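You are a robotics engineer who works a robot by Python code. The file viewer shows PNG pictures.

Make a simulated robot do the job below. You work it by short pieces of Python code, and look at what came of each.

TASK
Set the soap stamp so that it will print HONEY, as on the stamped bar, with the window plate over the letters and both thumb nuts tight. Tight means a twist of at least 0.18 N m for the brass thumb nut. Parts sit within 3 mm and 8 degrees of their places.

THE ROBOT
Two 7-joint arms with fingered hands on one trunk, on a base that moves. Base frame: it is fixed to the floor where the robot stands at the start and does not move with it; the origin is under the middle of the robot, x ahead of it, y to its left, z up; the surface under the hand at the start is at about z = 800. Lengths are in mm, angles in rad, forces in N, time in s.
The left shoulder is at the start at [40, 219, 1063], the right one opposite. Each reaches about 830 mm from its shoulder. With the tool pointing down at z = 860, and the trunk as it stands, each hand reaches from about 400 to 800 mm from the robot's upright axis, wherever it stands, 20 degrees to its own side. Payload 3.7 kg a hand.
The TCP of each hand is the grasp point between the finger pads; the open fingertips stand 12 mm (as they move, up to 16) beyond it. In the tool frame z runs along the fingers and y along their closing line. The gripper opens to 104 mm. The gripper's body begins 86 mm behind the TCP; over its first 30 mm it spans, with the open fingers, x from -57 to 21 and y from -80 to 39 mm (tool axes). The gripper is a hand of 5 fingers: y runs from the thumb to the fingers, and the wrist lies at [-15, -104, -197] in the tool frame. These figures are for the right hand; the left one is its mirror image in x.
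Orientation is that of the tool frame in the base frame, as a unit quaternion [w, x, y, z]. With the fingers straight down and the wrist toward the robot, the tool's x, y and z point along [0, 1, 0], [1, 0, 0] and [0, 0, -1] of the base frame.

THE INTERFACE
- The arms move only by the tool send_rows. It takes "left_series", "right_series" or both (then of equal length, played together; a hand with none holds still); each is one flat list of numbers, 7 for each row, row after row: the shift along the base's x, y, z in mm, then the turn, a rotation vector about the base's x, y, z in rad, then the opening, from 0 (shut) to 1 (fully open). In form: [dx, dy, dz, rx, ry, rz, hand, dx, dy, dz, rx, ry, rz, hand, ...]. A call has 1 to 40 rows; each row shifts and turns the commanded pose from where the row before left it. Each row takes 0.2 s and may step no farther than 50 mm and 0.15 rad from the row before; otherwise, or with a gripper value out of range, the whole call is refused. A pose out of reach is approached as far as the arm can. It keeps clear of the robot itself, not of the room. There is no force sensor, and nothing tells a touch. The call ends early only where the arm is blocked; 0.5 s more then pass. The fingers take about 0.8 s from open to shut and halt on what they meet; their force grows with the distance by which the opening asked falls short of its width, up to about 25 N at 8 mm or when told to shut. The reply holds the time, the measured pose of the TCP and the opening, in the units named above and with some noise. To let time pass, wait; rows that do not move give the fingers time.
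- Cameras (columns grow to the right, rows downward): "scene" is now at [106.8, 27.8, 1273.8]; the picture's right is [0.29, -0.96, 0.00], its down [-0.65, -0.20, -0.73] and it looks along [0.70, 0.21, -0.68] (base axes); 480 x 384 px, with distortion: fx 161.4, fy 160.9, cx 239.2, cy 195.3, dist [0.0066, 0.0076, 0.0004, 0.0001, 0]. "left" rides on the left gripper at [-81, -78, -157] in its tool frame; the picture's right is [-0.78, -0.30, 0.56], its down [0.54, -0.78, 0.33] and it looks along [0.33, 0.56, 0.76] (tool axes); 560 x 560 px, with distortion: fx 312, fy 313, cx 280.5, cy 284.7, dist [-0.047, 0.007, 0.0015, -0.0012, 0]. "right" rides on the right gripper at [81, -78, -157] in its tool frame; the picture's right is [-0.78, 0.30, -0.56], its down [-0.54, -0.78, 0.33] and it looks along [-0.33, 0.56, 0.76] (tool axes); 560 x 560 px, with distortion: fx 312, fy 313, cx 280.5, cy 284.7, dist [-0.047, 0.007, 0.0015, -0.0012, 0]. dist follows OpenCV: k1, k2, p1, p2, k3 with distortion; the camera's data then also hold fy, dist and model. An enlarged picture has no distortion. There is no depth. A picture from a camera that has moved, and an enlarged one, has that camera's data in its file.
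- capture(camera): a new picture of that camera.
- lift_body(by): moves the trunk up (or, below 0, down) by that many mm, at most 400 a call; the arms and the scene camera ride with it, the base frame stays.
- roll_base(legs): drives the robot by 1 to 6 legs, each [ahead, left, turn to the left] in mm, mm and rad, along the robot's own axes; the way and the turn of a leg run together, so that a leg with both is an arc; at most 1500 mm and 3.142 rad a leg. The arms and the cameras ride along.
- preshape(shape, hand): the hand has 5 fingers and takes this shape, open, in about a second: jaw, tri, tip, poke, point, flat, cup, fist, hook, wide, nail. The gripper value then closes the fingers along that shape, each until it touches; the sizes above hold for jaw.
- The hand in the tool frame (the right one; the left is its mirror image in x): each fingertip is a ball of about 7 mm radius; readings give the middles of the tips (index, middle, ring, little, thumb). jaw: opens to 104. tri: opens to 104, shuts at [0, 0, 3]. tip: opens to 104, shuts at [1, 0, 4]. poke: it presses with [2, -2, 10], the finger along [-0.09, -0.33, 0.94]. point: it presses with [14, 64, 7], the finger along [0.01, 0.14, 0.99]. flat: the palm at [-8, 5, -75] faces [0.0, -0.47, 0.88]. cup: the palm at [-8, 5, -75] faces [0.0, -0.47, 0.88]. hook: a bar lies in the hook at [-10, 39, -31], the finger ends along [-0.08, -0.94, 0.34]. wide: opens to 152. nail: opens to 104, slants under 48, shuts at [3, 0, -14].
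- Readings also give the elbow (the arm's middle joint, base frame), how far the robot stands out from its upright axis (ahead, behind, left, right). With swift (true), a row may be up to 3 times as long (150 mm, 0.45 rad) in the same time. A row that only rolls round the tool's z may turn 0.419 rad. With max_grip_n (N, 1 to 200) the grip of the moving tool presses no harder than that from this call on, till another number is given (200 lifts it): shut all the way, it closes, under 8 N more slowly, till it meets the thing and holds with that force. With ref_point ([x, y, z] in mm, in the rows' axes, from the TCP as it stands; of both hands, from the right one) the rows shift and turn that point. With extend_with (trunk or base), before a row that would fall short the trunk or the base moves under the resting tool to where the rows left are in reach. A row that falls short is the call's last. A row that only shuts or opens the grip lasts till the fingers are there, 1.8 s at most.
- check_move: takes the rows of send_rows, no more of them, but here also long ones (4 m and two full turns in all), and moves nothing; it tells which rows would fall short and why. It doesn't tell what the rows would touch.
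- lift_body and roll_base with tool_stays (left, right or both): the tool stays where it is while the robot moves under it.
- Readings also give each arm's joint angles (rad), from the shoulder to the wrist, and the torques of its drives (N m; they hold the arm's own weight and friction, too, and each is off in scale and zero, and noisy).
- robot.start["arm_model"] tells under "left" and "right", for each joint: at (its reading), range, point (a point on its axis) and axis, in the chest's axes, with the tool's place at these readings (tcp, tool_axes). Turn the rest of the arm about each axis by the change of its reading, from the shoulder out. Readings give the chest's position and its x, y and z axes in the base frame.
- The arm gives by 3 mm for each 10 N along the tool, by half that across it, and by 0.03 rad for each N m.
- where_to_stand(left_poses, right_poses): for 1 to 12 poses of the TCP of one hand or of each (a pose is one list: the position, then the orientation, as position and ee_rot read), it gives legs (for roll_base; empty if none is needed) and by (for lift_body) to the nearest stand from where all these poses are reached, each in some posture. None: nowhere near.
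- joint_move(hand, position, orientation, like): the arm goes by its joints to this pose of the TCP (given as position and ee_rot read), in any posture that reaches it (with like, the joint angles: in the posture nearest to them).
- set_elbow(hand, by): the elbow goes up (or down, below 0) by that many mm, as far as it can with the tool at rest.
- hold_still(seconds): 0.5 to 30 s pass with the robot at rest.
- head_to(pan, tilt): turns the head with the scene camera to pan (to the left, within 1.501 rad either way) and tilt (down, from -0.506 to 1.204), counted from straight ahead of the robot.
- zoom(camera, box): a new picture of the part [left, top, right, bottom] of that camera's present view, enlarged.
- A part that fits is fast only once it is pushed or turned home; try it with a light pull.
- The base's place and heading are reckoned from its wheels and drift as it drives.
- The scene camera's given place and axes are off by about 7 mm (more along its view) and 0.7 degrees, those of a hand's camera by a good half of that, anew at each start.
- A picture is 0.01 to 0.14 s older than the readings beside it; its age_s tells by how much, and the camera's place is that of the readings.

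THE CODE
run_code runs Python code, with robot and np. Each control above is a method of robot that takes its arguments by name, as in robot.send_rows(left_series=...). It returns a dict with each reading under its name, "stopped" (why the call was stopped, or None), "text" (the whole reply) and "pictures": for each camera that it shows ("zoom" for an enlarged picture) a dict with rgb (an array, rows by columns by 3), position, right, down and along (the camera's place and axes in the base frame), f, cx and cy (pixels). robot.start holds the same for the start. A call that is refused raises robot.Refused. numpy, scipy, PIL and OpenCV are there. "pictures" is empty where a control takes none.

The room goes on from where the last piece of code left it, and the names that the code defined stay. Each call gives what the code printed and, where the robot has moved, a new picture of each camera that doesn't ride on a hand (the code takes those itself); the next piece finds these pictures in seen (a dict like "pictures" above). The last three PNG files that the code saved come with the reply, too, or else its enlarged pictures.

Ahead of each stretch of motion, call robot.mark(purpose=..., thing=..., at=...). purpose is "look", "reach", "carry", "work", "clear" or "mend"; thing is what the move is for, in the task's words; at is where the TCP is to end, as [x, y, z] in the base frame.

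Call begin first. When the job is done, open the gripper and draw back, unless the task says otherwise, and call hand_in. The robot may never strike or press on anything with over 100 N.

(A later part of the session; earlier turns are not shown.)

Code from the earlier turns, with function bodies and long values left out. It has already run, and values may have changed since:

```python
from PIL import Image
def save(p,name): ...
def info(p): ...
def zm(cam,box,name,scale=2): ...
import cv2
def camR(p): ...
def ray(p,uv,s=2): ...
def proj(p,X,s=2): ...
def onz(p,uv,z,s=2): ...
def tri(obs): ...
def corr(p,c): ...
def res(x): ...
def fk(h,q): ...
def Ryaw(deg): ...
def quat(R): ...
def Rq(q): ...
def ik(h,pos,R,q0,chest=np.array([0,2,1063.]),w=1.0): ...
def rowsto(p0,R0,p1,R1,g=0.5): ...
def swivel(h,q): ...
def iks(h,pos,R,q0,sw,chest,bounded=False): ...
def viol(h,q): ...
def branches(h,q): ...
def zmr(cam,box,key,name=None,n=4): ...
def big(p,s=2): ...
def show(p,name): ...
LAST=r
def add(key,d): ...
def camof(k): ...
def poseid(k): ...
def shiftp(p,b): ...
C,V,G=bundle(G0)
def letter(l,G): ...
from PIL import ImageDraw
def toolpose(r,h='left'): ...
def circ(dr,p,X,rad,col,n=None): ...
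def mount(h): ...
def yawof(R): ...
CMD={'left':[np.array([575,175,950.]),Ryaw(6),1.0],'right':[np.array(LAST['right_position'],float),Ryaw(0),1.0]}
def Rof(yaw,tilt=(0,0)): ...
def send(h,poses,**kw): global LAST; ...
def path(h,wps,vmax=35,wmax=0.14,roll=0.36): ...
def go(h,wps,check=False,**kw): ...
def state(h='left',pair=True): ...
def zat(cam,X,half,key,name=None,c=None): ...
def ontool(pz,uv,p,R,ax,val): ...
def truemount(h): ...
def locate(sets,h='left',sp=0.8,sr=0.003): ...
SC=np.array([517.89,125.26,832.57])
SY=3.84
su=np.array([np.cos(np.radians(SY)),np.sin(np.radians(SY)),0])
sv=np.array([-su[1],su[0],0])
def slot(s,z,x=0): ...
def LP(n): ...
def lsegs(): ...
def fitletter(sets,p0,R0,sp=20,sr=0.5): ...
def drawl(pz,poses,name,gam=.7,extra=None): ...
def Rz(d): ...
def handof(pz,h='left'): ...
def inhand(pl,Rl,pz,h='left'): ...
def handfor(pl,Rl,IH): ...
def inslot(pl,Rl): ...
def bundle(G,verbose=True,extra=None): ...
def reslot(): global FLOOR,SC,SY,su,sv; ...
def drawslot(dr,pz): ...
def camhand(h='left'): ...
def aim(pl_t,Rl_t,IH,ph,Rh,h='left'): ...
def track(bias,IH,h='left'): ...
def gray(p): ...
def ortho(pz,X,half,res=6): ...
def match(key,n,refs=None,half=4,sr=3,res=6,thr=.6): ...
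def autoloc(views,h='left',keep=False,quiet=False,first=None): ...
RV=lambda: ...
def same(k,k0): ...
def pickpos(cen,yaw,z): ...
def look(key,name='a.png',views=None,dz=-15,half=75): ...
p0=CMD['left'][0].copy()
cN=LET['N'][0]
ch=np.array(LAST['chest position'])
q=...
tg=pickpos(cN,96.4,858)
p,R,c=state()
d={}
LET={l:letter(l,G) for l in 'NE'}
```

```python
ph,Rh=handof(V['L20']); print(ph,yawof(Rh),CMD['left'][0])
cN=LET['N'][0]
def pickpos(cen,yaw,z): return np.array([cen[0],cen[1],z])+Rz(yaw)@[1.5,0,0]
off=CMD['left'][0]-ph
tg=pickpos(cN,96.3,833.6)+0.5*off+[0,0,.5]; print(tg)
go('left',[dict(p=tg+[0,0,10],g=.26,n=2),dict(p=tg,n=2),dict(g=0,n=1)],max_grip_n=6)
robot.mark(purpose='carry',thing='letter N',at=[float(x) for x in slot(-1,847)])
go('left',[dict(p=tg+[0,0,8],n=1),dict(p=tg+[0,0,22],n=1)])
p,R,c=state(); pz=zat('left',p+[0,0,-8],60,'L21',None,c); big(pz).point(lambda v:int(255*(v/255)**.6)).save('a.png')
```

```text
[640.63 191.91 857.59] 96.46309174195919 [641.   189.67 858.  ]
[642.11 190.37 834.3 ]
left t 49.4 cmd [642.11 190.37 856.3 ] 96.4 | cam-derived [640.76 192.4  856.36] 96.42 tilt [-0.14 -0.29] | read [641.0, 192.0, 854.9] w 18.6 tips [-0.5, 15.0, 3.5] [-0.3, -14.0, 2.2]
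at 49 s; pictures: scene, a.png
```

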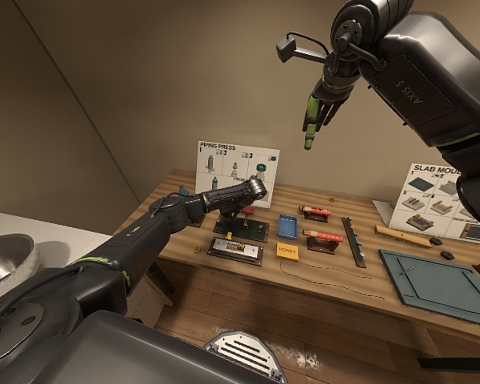

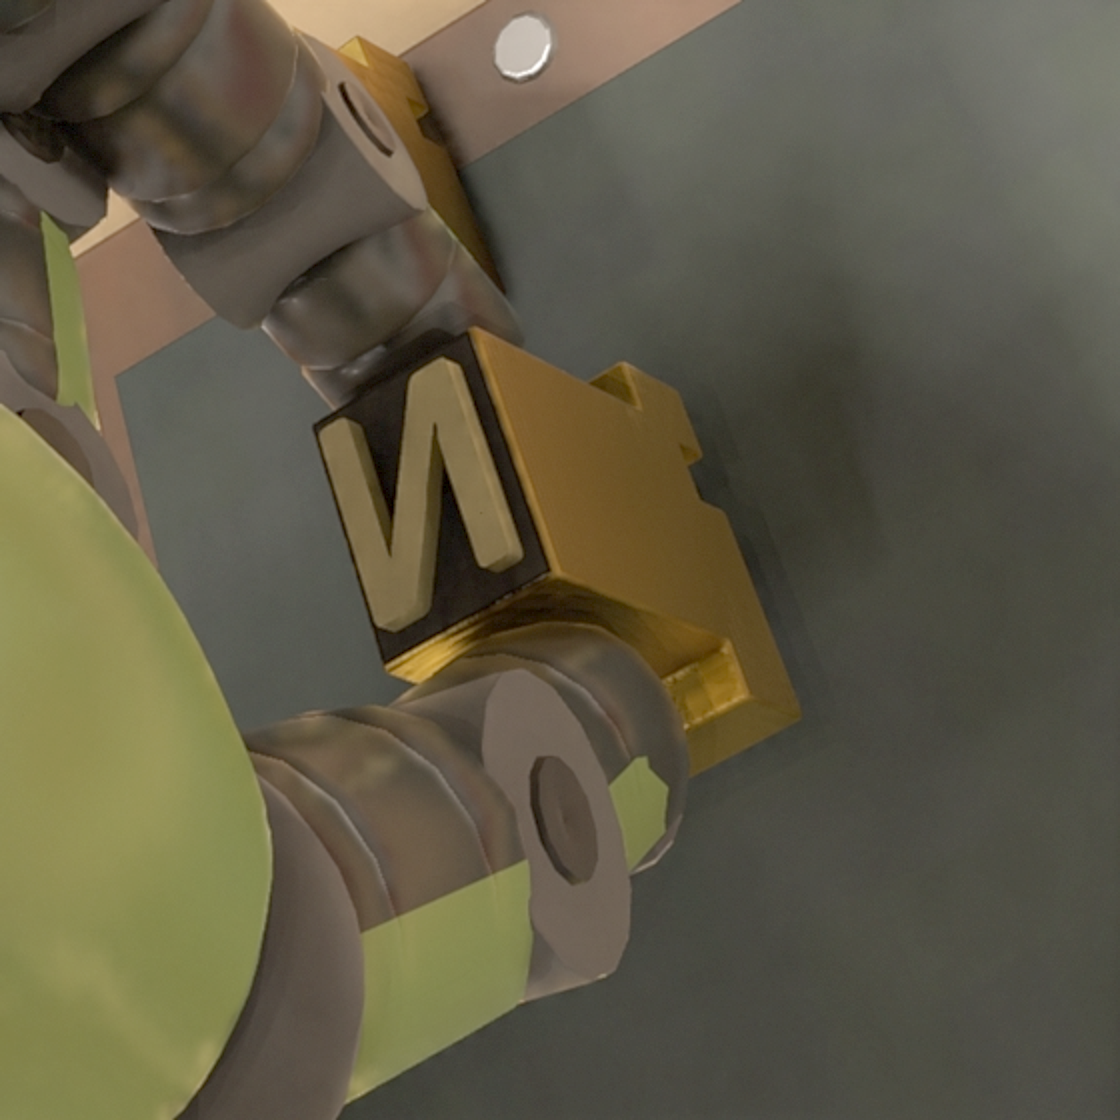

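```python
ph,Rh=handof(V['L21'])
pl_,Rl_=fitletter([(V['L21'],dict(tfl=(313,427),tfr=(473,328),tnr=(554,574),tnl=(385,669),ofr=(627,362),sfr=(638,407),snr=(729,645),onr=(746,697),bnr=(801,716),bfr=(677,393)))],ph+Rh@[-.5,-1,22.2],Rz(96.4),sp=.7)
IH=inhand(pl_,Rl_,V['L21'])
pt,Rt=handfor(slot(2.5,838),Rz(SY),IH); print(pt,yawof(Rt))
p0=CMD['left'][0].copy()
go('left',[dict(p=p0+[-3,-1,14],yaw=94,n=1),dict(p=p0+[-10,-4,22],yaw=87,n=1),dict(p=pt+[10,9,19],yaw=yawof(Rt)+5,n=10),dict(p=pt+[2,3,14],yaw=yawof(Rt),n=1),dict(p=pt+[0,1,6],n=1),dict(p=pt,n=2),dict(n=1)])
RV=lambda:[(slot(-62,833),125,['efr','enr','hfr','hnr','rfr','rnr'])]
p,R,ks=autoloc(RV(),keep=True); ex,es=inslot(p+R@IH[0],R@IH[1])
_,_,c=state(); pz=zat('left',p+[0,0,-15],75,'L22','a.png',c); same('L22',ks[0])
```

```text
letter at [640.93 192.45 834.51] ypr [95.58  1.18  0.74] rms 1.67 sd [0.21 0.18 0.44] [0.22 0.24 0.26]
in hand [-0.24  0.13 21.85] ypr [-0.85  0.91  0.57]
[519.02 130.62 859.84] 4.693280236203762
matched [['efr', 'enr', 'hfr', 'hnr', 'rfr']]
located [520.58 131.34 860.2 ] 4.58 tilt [-0.19  0.05] corr [ 0.1  -0.61  1.02] [-0.03 -0.03 -0.04] rms px 0.88
slot coords: x 1.19 s 3.36 z 838.35 ypr [-0.1   1.09  0.64]
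left t 53.0 cmd [519.02 130.62 859.84] 4.69 | cam-derived [519.65 131.27 860.73] 4.53 tilt [-0.19  0.05] | read [519.6, 132.0, 859.3] w 18.6 tips [-0.5, 15.0, 3.5] [-0.3, -14.0, 2.2]
at 53 s; pictures: scene, a.png
```

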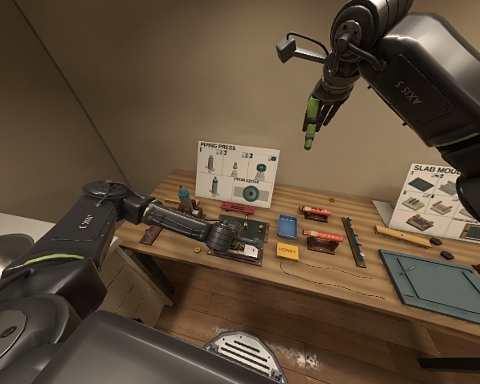

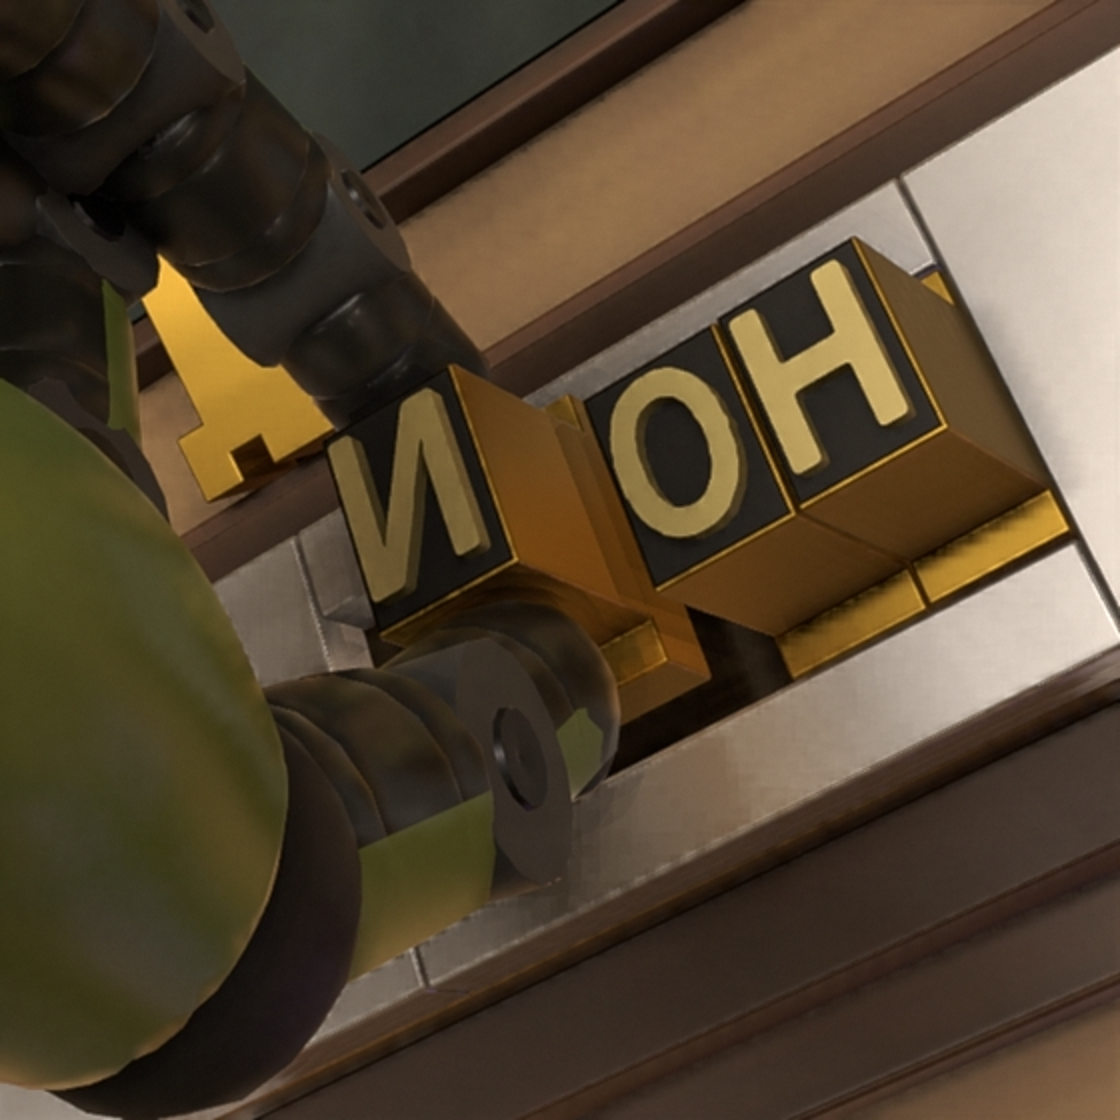

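```python
print('H'); inslot(*fitletter([(V['L22'],dict(tfl=(720,319),tfr=(856,237),tnr=(945,426),tnl=(799,508),snr=(1049,491),onr=(1070,529),onl=(929,604),snl=(911,563)))],slot(-28,825),Rz(SY),sp=1))
print('O'); inslot(*fitletter([(V['L22'],dict(tfl=(582,404),tfr=(715,326),tnr=(794,513),tnl=(657,589),onr=(924,607),onl=(793,679),snl=(777,638)))],slot(-14.5,825),Rz(SY),sp=1))
print('N'); pl_,Rl_=fitletter([(V['L22'],dict(tfl=(324,442),tfr=(451,364),tnr=(516,561),tnl=(381,637),ofr=(569,394),sfr=(579,430),snr=(652,621),onr=(666,661),bnr=(711,677)))],p+R@IH[0],R@IH[1],sp=.6,sr=.04); inslot(pl_,Rl_); IH=inhand(pl_,Rl_,V['L22'])
def insert(s_in,s_end,p,R,views,key,tol=0.6):
    err=p-CMD['left'][0]
    pt,yt=aim(slot(s_in,834.3),Rz(SY),IH,p,R); pt=pt+0.4*(err-np.array([.4,0,-.5]))
    go('left',[dict(p=pt,yaw=yt,n=2)])
    p,R,ex,es,ez=look(key+'a','a.png',views)
    k=0
    while abs(ex)>1.1 and k<2:
        go('left',[dict(p=CMD['left'][0]-0.75*ex*su+0.7*(s_in-es)*sv,n=1)]); p,R,ex,es,ez=look(key+'a','a.png',views); k+=1
    go('left',[dict(p=CMD['left'][0]-0.7*ex*su+0.5*(s_in-es)*sv+[0,0,830.6-ez],n=2)])
    p,R,ex,es,ez=look(key+'b','b.png',views)
    if ez<831.7 and abs(ex)<1.1:
        p0=CMD['left'][0].copy(); dz=825.2-ez
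        go('left',[dict(p=p0-.5*ex*su+[0,0,dz+.8],n=2),dict(p=p0-.5*ex*su+(s_end-es)*sv+[0,0,dz],n=1)])
        p,R,ex,es,ez=look(key+'c','c.png',views)
    return p,R
p,R=insert(2,-1.5,p,R,RV(),'L23')
```

```text
H
letter at [521.56  99.64 824.4 ] ypr [3.81 0.47 0.  ] rms 1.02 sd [0.22 0.21 0.67] [0.33 0.35 0.35]
slot coords: x -0.02 s -28.13 z 824.40 ypr [-0.03  0.47  0.  ]
O
letter at [520.67 113.83 823.67] ypr [4.51 0.37 0.36] rms 1.02 sd [0.25 0.31 0.77] [0.37 0.39 0.4 ]
slot coords: x 0.04 s -13.91 z 823.67 ypr [0.67 0.37 0.36]
N
letter at [520.64 131.19 838.61] ypr [3.69 0.97 1.44] rms 1.67 sd [0.21 0.22 0.46] [0.35 0.27 0.31]
slot coords: x 1.18 s 3.42 z 838.61 ypr [-0.15  0.97  1.44]
in hand [-0.22  0.11 21.51] ypr [-0.9   0.78  1.38]
located [519.57 129.77 857.09] 4.58 tilt [-0.2   0.06] corr [ 0.47 -0.04  0.  ] [-0.03  0.04 -0.05] rms px 0.18
slot coords: x 0.06 s 1.87 z 835.57 ypr [-0.15  0.98  1.45]
err [1.17 0.31 1.29] w 18.6
located [519.21 129.11 851.02] 5.08 tilt [-0.1  -0.02] corr [-0.06 -0.98 -0.68] [ 0.09  0.03 -0.07] rms px 0.31
slot coords: x -0.31 s 1.22 z 829.51 ypr [0.34 0.89 1.37]
err [ 0.85 -0.4   0.19] w 18.7
located [518.64 127.91 846.6 ] 5.08 tilt [-0.06 -0.02] corr [ 0.39 -1.03  0.56] [0.06 0.05 0.04] rms px 0.42
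slot coords: x -0.94 s 0.05 z 825.09 ypr [0.34 0.84 1.36]
err [-0.06  1.09  0.09] w 18.7
at 55 s; pictures: scene, a.png, b.png, c.png
```

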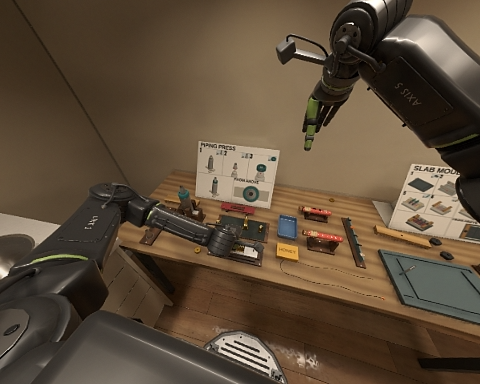

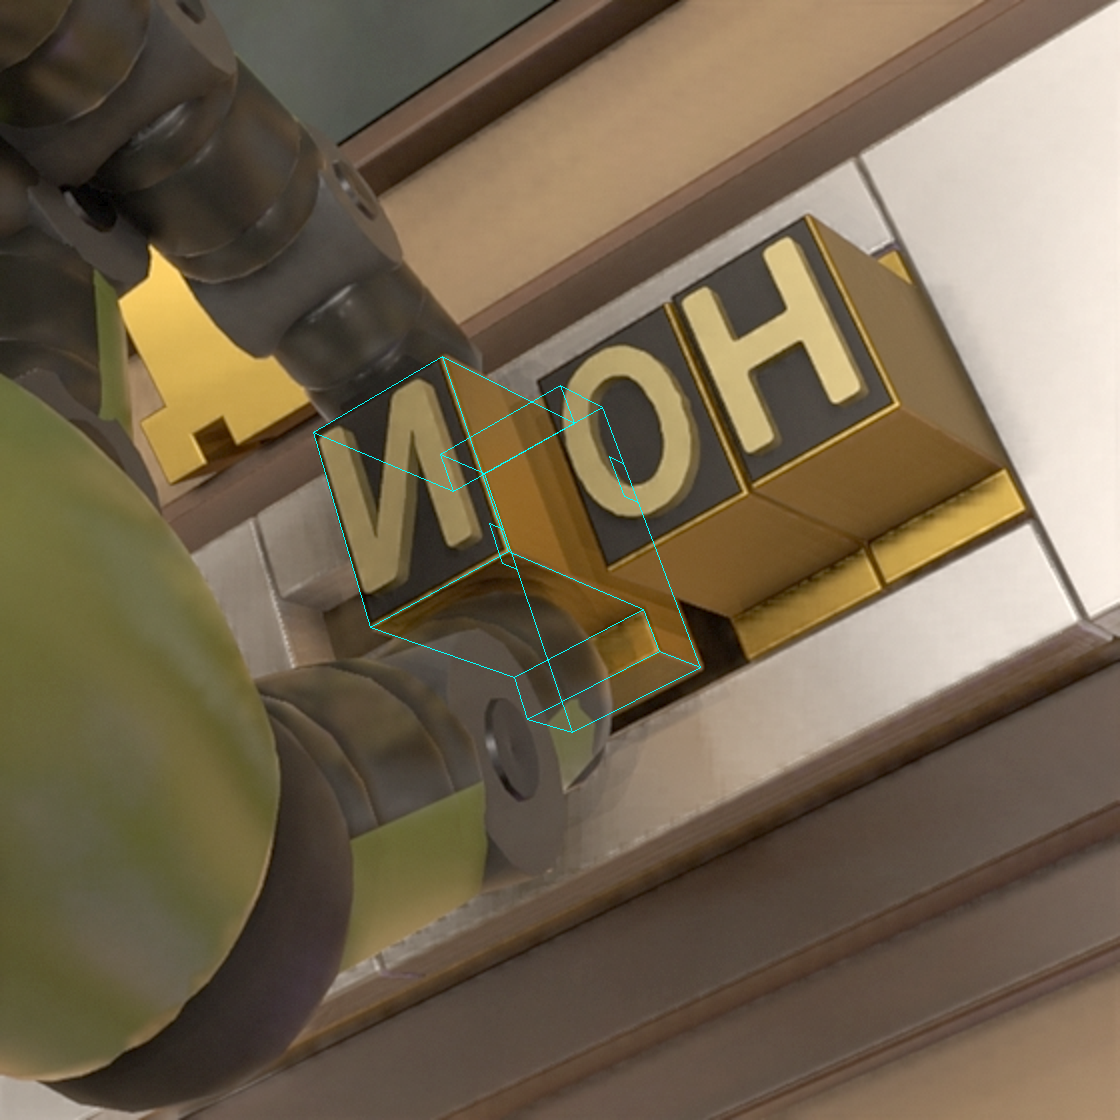

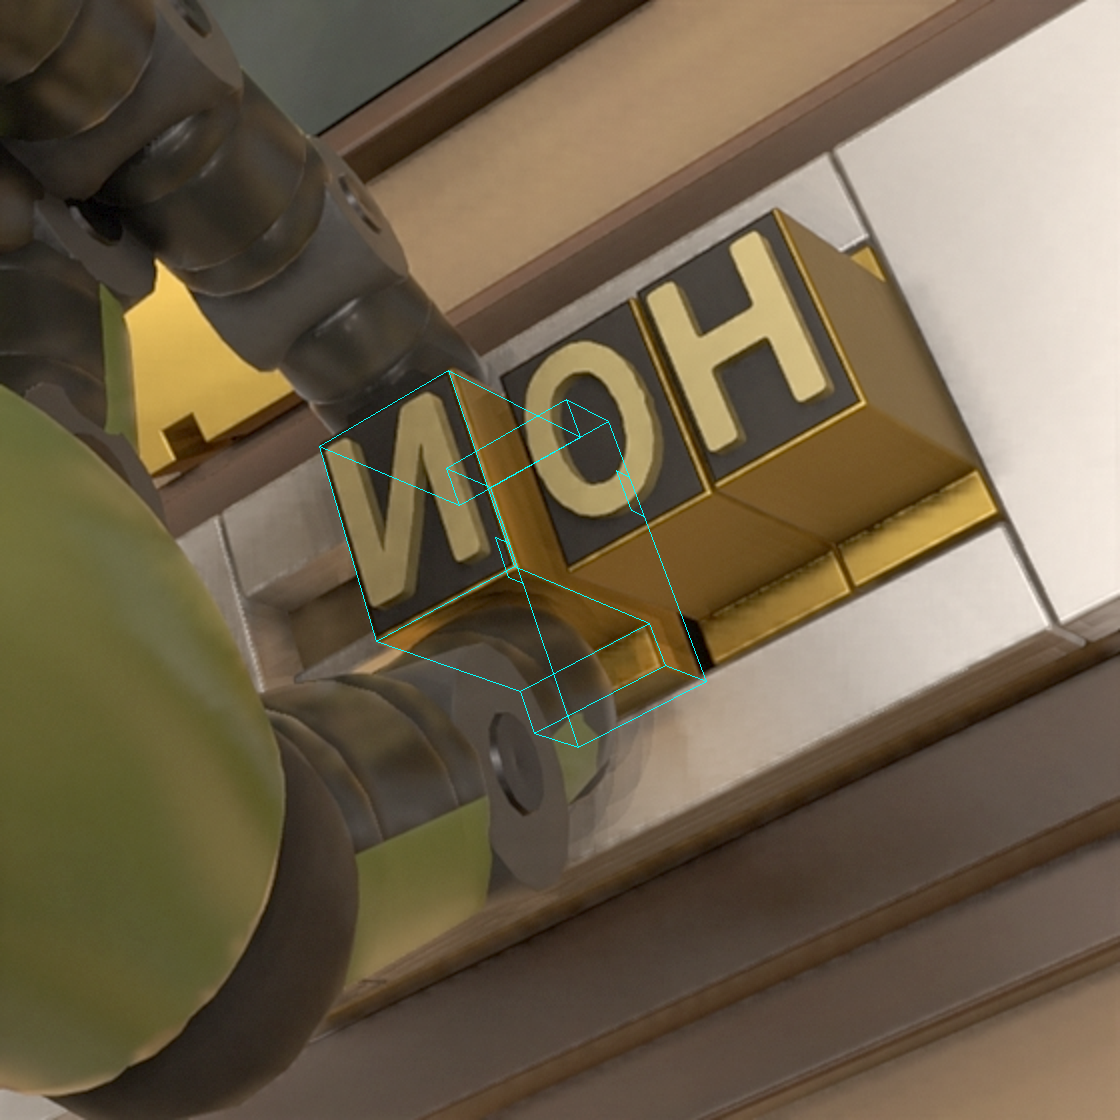

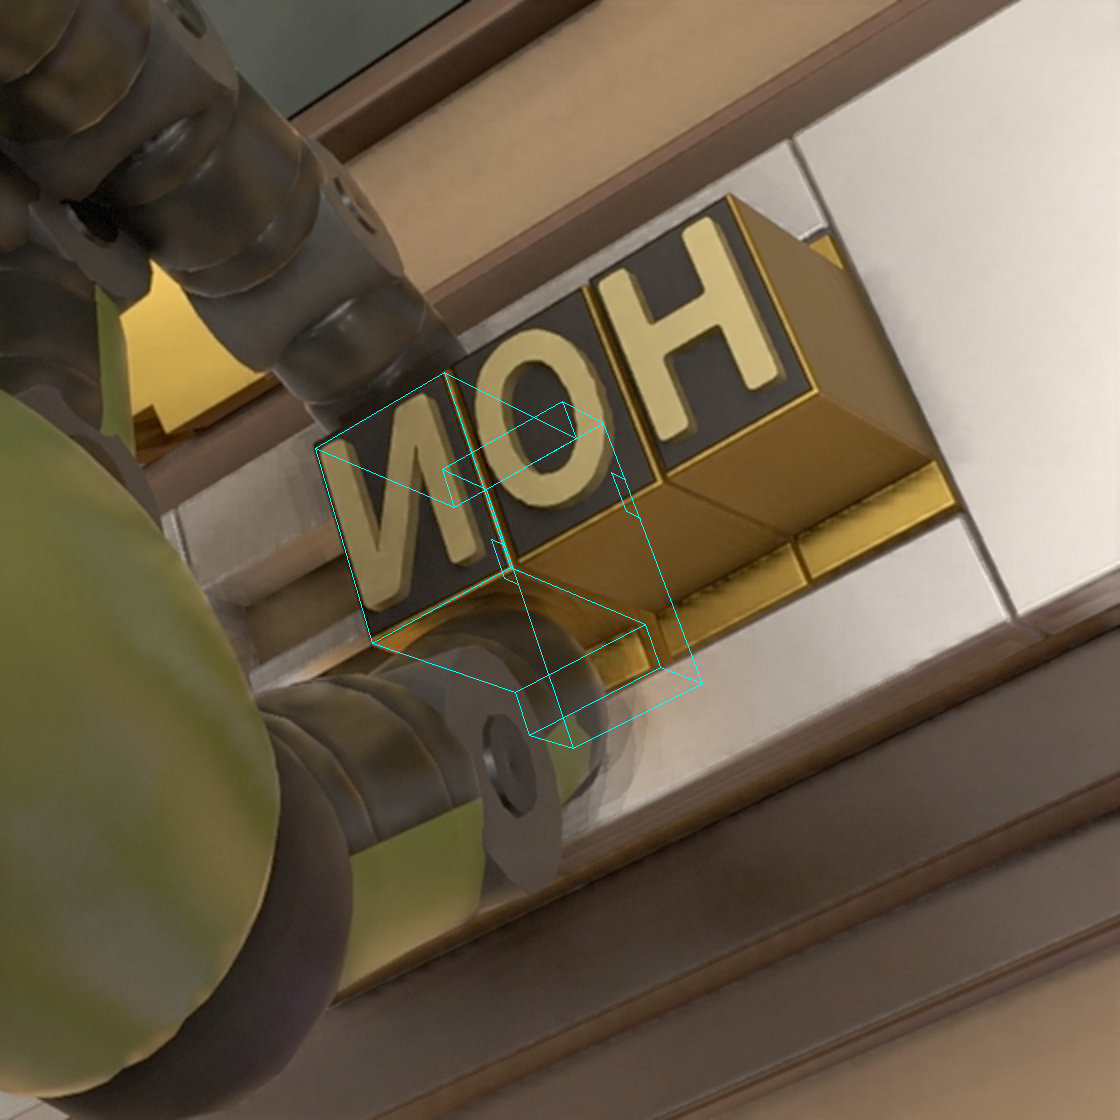

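```python
pz=zat('left',slot(-17,835,-11),47,'L24','a.png'); same('L24','L23c')
def topview(pz,cen,z,hs,hx,res,name,marks=True,gam=.6):
    s_=np.arange(hs,-hs,-1/res); x_=np.arange(hx,-hx,-1/res); ss,xx=np.meshgrid(s_+cen[0],x_+cen[1])
    X=SC+ss.reshape(-1,1)*sv+xx.reshape(-1,1)*su; X[:,2]=z; uv=proj(pz,X,1).astype(np.float32)
    im=cv2.remap(np.asarray(pz['rgb'],np.float32),uv[:,0].reshape(ss.shape),uv[:,1].reshape(ss.shape),cv2.INTER_CUBIC)
    im=Image.fromarray((255*(np.clip(im,0,255)/255)**gam).astype(np.uint8)); dr=ImageDraw.Draw(im)
    for s0 in range(int(np.ceil((cen[0]-hs)/5))*5,int(cen[0]+hs)+1,5):
        u_=(cen[0]+hs-s0)*res; dr.line([(u_,0),(u_,12)],fill=(0,255,255)); dr.text((u_+2,12),str(s0),fill=(0,255,255))
    for x0 in range(int(np.ceil((cen[1]-hx)/5))*5,int(cen[1]+hx)+1,5):
        v_=(cen[1]+hx-x0)*res; dr.line([(0,v_),(12,v_)],fill=(0,255,255)); dr.text((14,v_-5),str(x0),fill=(0,255,255))
    if name: im.save(name)
    return im
topview(pz,(-19,-12),832.5,20,7,28,'a.png')
```

```text
at 55 s; pictures: a.png
```

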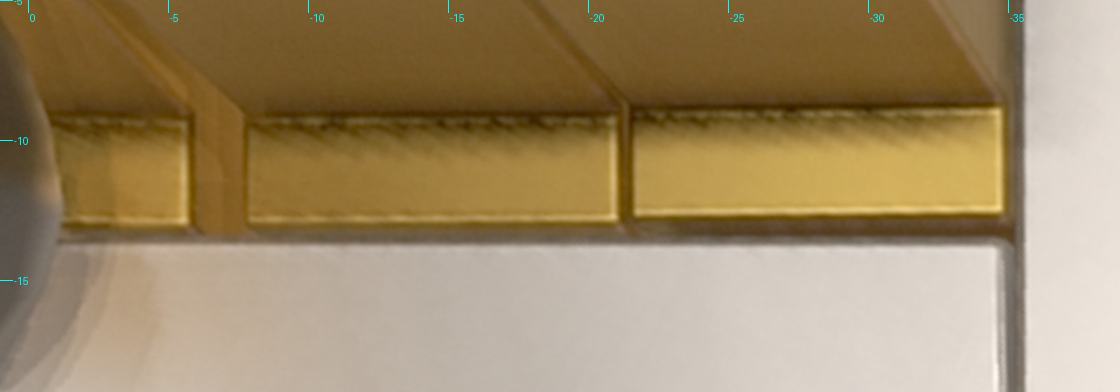

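```python
go('left',[dict(p=CMD['left'][0]-1.3*sv+0.5*su,n=1),dict(n=1)])
p,R,ex,es,ez=look('L25','b.png'); topview(V['L25'],(-17,-12),832.5,20,7,28,'b.png')
robot.mark(purpose='clear',thing='letter N',at=[float(x) for x in CMD['left'][0]+[0,0,30]])
p0=CMD['left'][0].copy()
go('left',[dict(g=.27,n=1),dict(p=p0+[0,0,10],g=.29,n=1),dict(p=p0+[0,0,27],n=1)])
cE=LET['E'][0]
robot.mark(purpose='reach',thing='letter E',at=[float(x) for x in pickpos(cE,-21.7,834)])
tg=pickpos(cE,-21.7,858)
go('left',[dict(p=p0+[10,-6,34],yaw=2,n=1),dict(p=tg+[-10,6,12],yaw=-19,n=4),dict(p=tg+[-1,1,4],yaw=-21.7,n=1),dict(p=tg,n=1),dict(n=1)])
p,R,c=state(); pz=zat('left',cE,100,'L26','a.png',c)
d={}
for n in ['Efl','Efr','Enr','Enl','riv','mfr','mnr']:
    m=match('L26',n,half=3 if n[0]=='E' else 4); print(n,m)
    if m: d[n]=m[0]
ph,Rh=locate([('L26',d)])
```

```text
located [518.62 126.61 846.4 ] 5.05 tilt [-0.1   0.03] corr [-0.16 -1.37  0.87] [ 0.09 -0.02  0.03] rms px 0.35
slot coords: x -1.07 s -1.23 z 824.89 ypr [0.32 0.88 1.41]
err [-0.67  1.05 -0.12] w 19.2
left t 59.3 cmd [646.12  47.45 858.  ] -21.7 | cam-derived [645.22  47.68 858.91] -21.67 tilt [-0.21 -0.26] | read [646.3, 47.4, 859.1] w 28.5 tips [0.0, 21.4, 4.4] [0.2, -23.0, 2.5]
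Efl ((np.float64(484.9372177147378), np.float64(518.3043366366275)), 0.9655007719993591)
Efr ((np.float64(574.0268122619618), np.float64(466.6276014744608)), 0.9321691393852234)
Enr ((np.float64(626.9679037730602), np.float64(602.0949039859591)), 0.9592434763908386)
Enl ((np.float64(533.4319236629856), np.float64(651.7785401440096)), 0.8602907657623291)
riv ((np.float64(803.2354493306391), np.float64(408.0648767473683)), 0.9104991555213928)
mfr ((np.float64(520.3857078224777), np.float64(265.1800921780755)), 0.9298425316810608)
mnr None
located [645.42  47.19 858.87] -21.68 tilt [-0.16 -0.32] corr [ 0.21 -0.24  0.07] [ 0.07 -0.01 -0.04] rms px 0.59
at 59 s; pictures: scene, b.png, a.png
```

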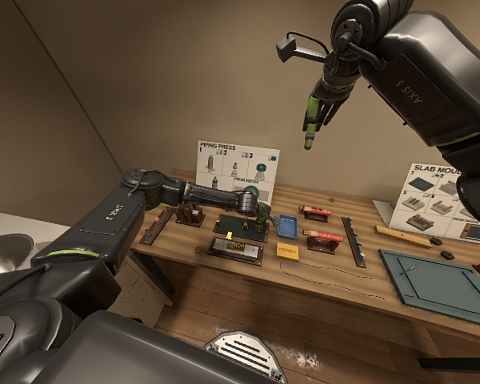

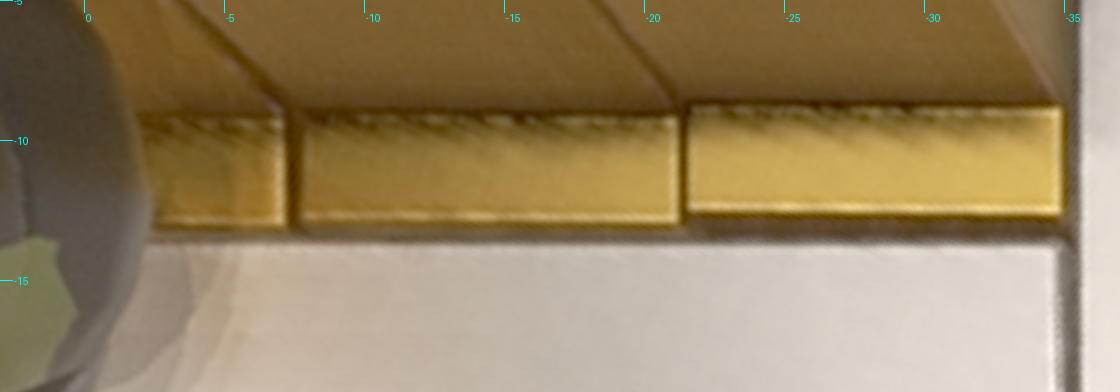

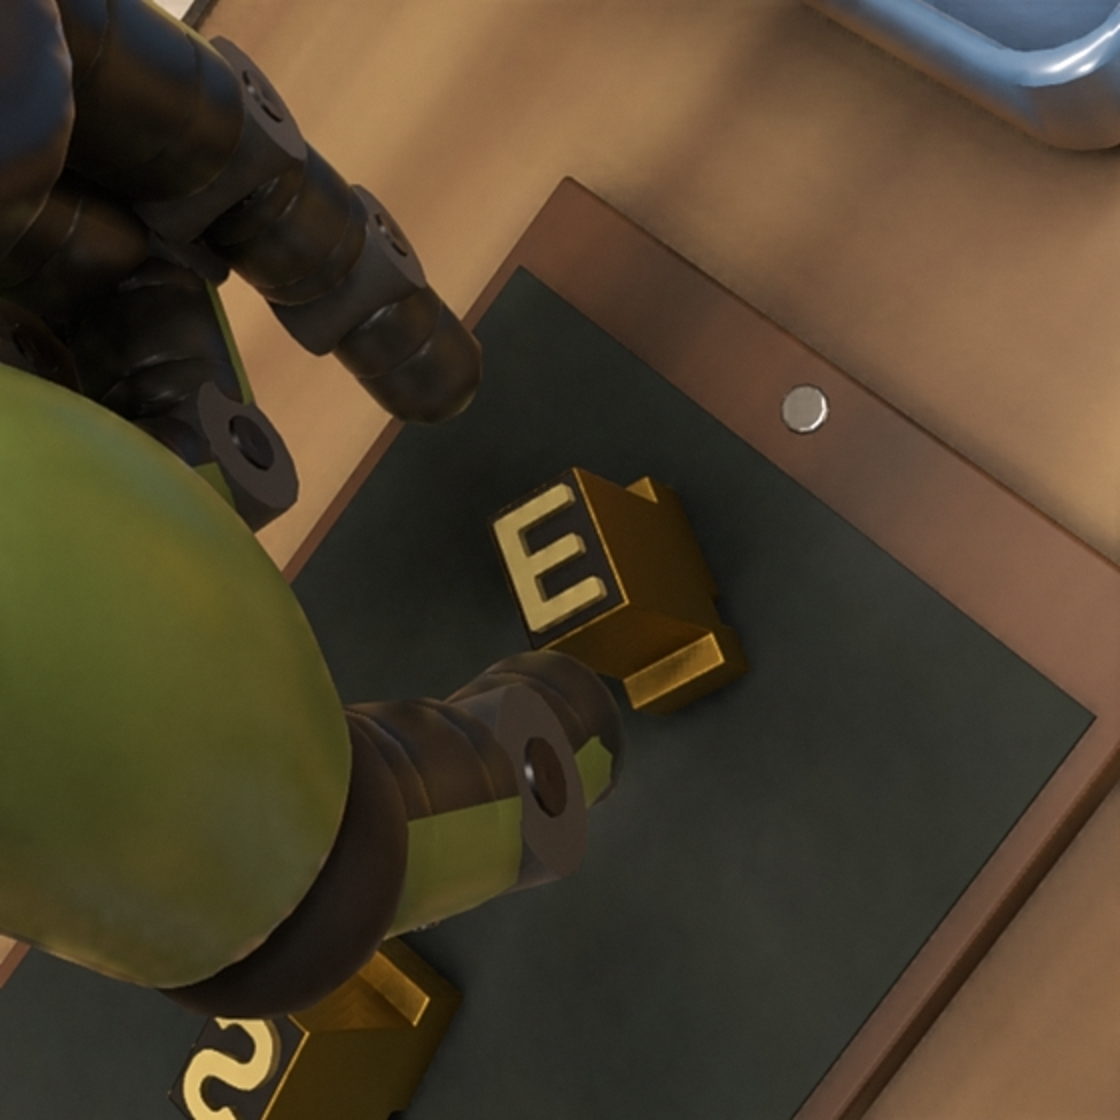

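```python
add('L26',d)
off=CMD['left'][0]-ph
tg=pickpos(cE,-21.7,833.7)+0.4*off+[0,0,.4]; print(tg)
go('left',[dict(p=tg+[0,0,10],g=.26,n=2),dict(p=tg,n=2),dict(g=0,n=1)],max_grip_n=6)
robot.mark(purpose='carry',thing='letter E',at=[float(x) for x in slot(13.5,847)])
go('left',[dict(p=tg+[0,0,8],n=1),dict(p=tg+[0,0,22],n=1)])
p,R,c=state(); pz=zat('left',p+[0,0,-8],60,'L27',None,c); big(pz).point(lambda v:int(255*(v/255)**.7)).save('a.png')
p0=CMD['left'][0].copy()
go('left',[dict(p=p0+[-3,2,16],yaw=-26,n=1),dict(p=p0+[-9,6,26],yaw=-33,n=1),dict(p=slot(19,886,4),yaw=-172,n=17),dict(p=slot(17,860),yaw=-176,n=3)],check=True)
```

```text
[646.4   47.55 833.75]
left t 62.8 cmd [646.4   47.55 855.75] -21.7 | cam-derived [642.12  48.87 856.03] -21.53 tilt [-0.26 -0.28] | read [643.1, 48.7, 854.6] w 15.3 tips [0.0, 14.0, 3.9] [0.3, -13.9, 3.2]
every row is in reach
left fingertips at the last pose, as now bent (base frame): [[503.0, 144.0, 855.0], [521.0, 137.0, 917.0], [525.0, 121.0, 923.0], [527.0, 110.0, 928.0], [531.0, 146.0, 856.0]]
at 63 s; pictures: scene, a.png
```

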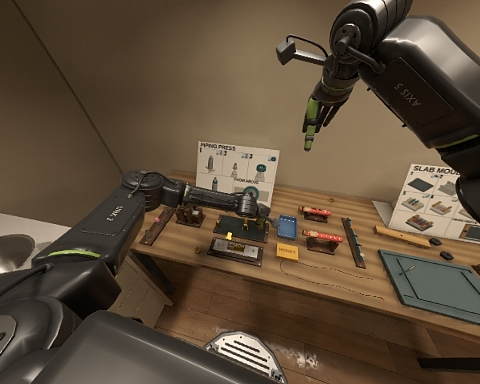

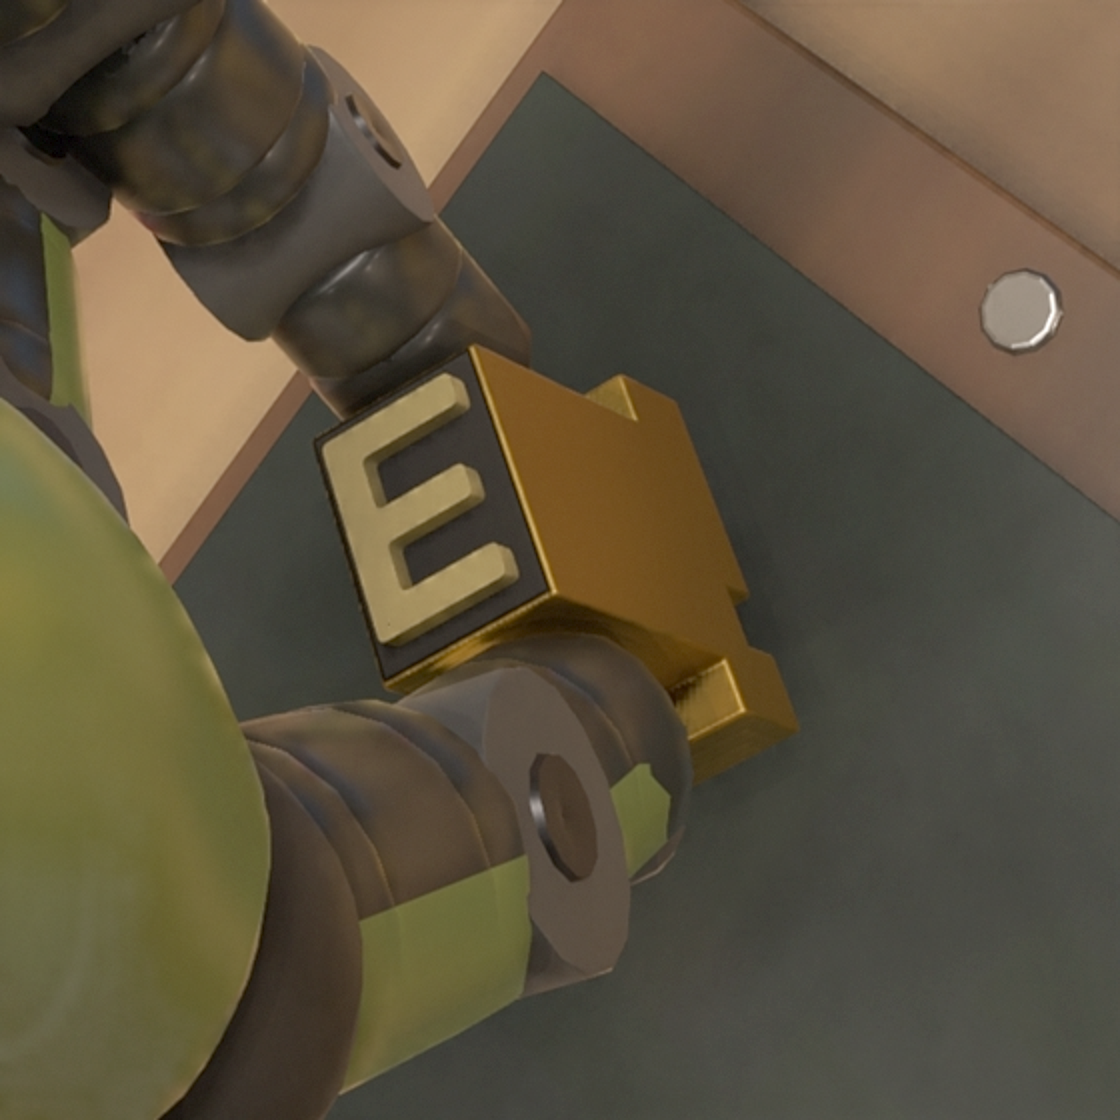

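```python
ph,Rh=handof(V['L27'])
pl_,Rl_=fitletter([(V['L27'],dict(tfl=(313,439),tfr=(474,346),tnr=(554,595),tnl=(384,686),ofr=(624,375),sfr=(635,420),snr=(727,658),onr=(745,712),bnr=(799,729),bfr=(676,403)))],ph+Rh@[0,-.5,22.2],Rz(-21.6),sp=.7)
IH=inhand(pl_,Rl_,V['L27'])
IH=(IH[0],IH[1]@Rz(180))     # letter frame with a toward the nick
pt,Rt=handfor(slot(17,838),Rz(SY),IH); yt=yawof(Rt); yt=yt-360 if yt>0 else yt; print(pt,yt)
go('left',[dict(p=p0+[-3,2,16],yaw=-26,n=1),dict(p=p0+[-9,6,27],yaw=-33,n=1),dict(p=pt+[5,2,27],yaw=yt+4,n=17),dict(p=pt+[0,2,19],yaw=yt,n=1),dict(p=pt+[0,1.5,8],n=1),dict(p=pt,n=2),dict(n=1)])
p,R,c=state(); pz=zat('left',p+[0,0,-15],75,'L28','a.png',c); pz=zat('left',slot(62,833),125,'L28b','b.png',c)
print(LAST['left_joint angles'])
```

```text
letter at [641.83  49.25 833.92] ypr [-23.06   0.26   0.29] rms 1.7 sd [0.21 0.11 0.38] [0.2  0.24 0.24]
in hand [ 0.39 -0.35 22.11] ypr [-1.53  0.13  0.65]
[518.24 144.78 860.11] -174.63329230705142
left t 67.7 cmd [518.24 144.78 860.11] -174.63 | cam-derived [516.24 146.56 860.92] -174.59 tilt [-0.41  0.14] | read [518.0, 144.7, 860.9] w 15.2 tips [0.0, 14.0, 3.9] [-0.4, -14.2, 3.9]
[1.374, 0.452, -1.754, 1.293, 1.99, -1.66, -2.231]
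at 68 s; pictures: scene, a.png, b.png
```

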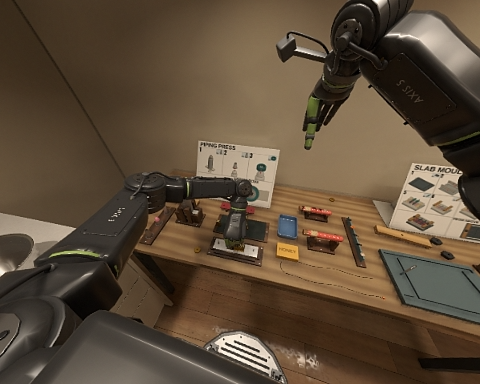

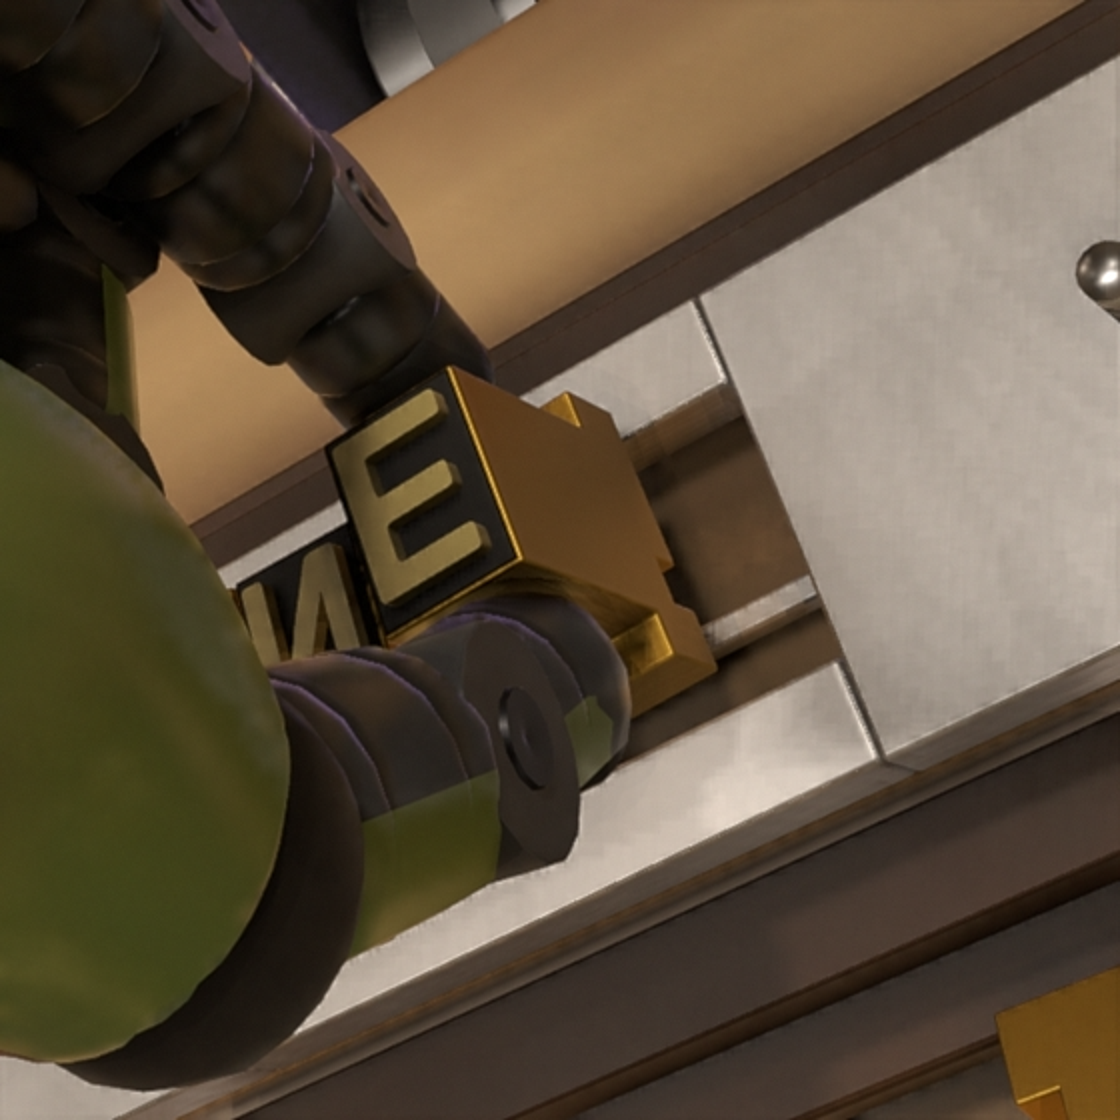

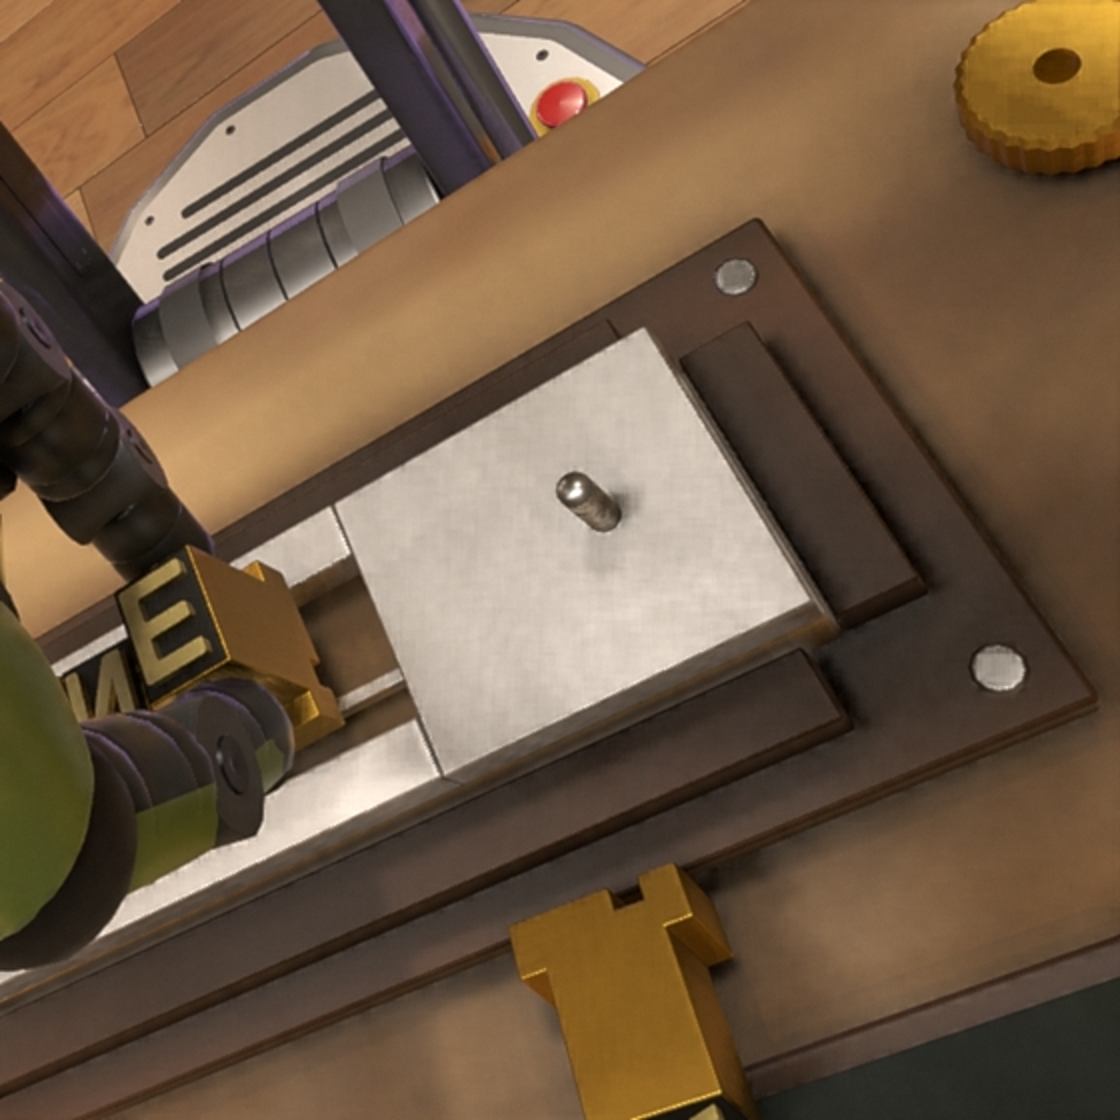

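```python
d1=dict(enl=(695,298),snl=(724,381),sfl=(838,660),efl=(884,759)); d2=dict(enl=(333,506),efl=(443,777),hnl=(646,327),hfl=(816,603),rnl=(735,276),rfl=(999,667),nut1=(1056,65))
add('L28',d1); add('L28b',d2)
p,R=locate([('L28',d1),('L28b',d2)])
pl_,Rl_=fitletter([(V['L28'],dict(tnr=(325,447),tnl=(451,366),tfl=(520,559),onl=(570,391),snl=(579,426),sfl=(658,614),ofl=(672,654),bfl=(718,669),bnl=(611,414)))],p+R@IH[0],R@IH[1],sp=.6,sr=.04); inslot(pl_,Rl_); IH=inhand(pl_,Rl_,V['L28'])
LV=lambda:[(slot(62,833),125,['efl','enl','hfl','hnl','rfl','rnl'])]
def look(key,name='a.png',views=None,dz=-15,half=75,keep=True):
    p,R,ks=autoloc(views or RV(),quiet=True,keep=keep); ex,es=inslot(p+R@IH[0],R@IH[1]); print('err',p-CMD['left'][0],'w',LAST['left_gripper_width'],'read',LAST['left_position'])
    zat('left',p+[0,0,dz],half,key); same(key,ks[0]); drawl(V[key],[(p+R@IH[0],R@IH[1])],name); return p,R,ex,es,(p+R@IH[0])[2]
p,R=insert(15.3,11.8,p,R,LV(),'L29')
```

```text
located [517.24 146.87 860.52] -174.54 tilt [-0.35  0.23] corr [ 0.37  0.64 -0.3 ] [-0.06  0.09 -0.06] rms px 1.6
letter at [517.43 147.12 838.06] ypr [ 5.98 -0.19 -0.3 ] rms 1.73 sd [0.21 0.24 0.48] [0.29 0.25 0.32]
slot coords: x -0.97 s 19.52 z 838.06 ypr [ 2.14 -0.19 -0.3 ]
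in hand [-0.12 -0.34 22.45] ypr [-179.48   -0.51   -0.57]
located [517.9  143.98 856.57] -176.83 tilt [-0.04 -0.11] corr [ 1.   -0.03 -0.21] [-0.07  0.06 -0.1 ] rms px 1.01
slot coords: x -0.38 s 16.44 z 834.12 ypr [-0.15 -0.46 -0.68]
err [-1.02  2.5  -0.14] w 15.2 read [518.4, 141.6, 855.8]
located [517.88 142.81 853.39] -176.87 tilt [-0.05 -0.11] corr [0.91 0.29 0.09] [-0.06  0.07 -0.02] rms px 0.31
slot coords: x -0.49 s 15.27 z 830.94 ypr [-0.19 -0.45 -0.68]
err [-1.34  1.88  0.19] w 15.0 read [520.2, 139.9, 853.9]
located [518.67 140.07 847.2 ] -176.84 tilt [-0.09  0.01] corr [ 0.46 -0.29  0.23] [ 0.    0.03 -0.03] rms px 0.27
slot coords: x 0.11 s 12.53 z 824.75 ypr [-0.16 -0.42 -0.55]
err [-1.03  2.59 -0.26] w 15.0 read [520.4, 138.8, 847.4]
at 70 s; pictures: scene, a.png, b.png, c.png
```

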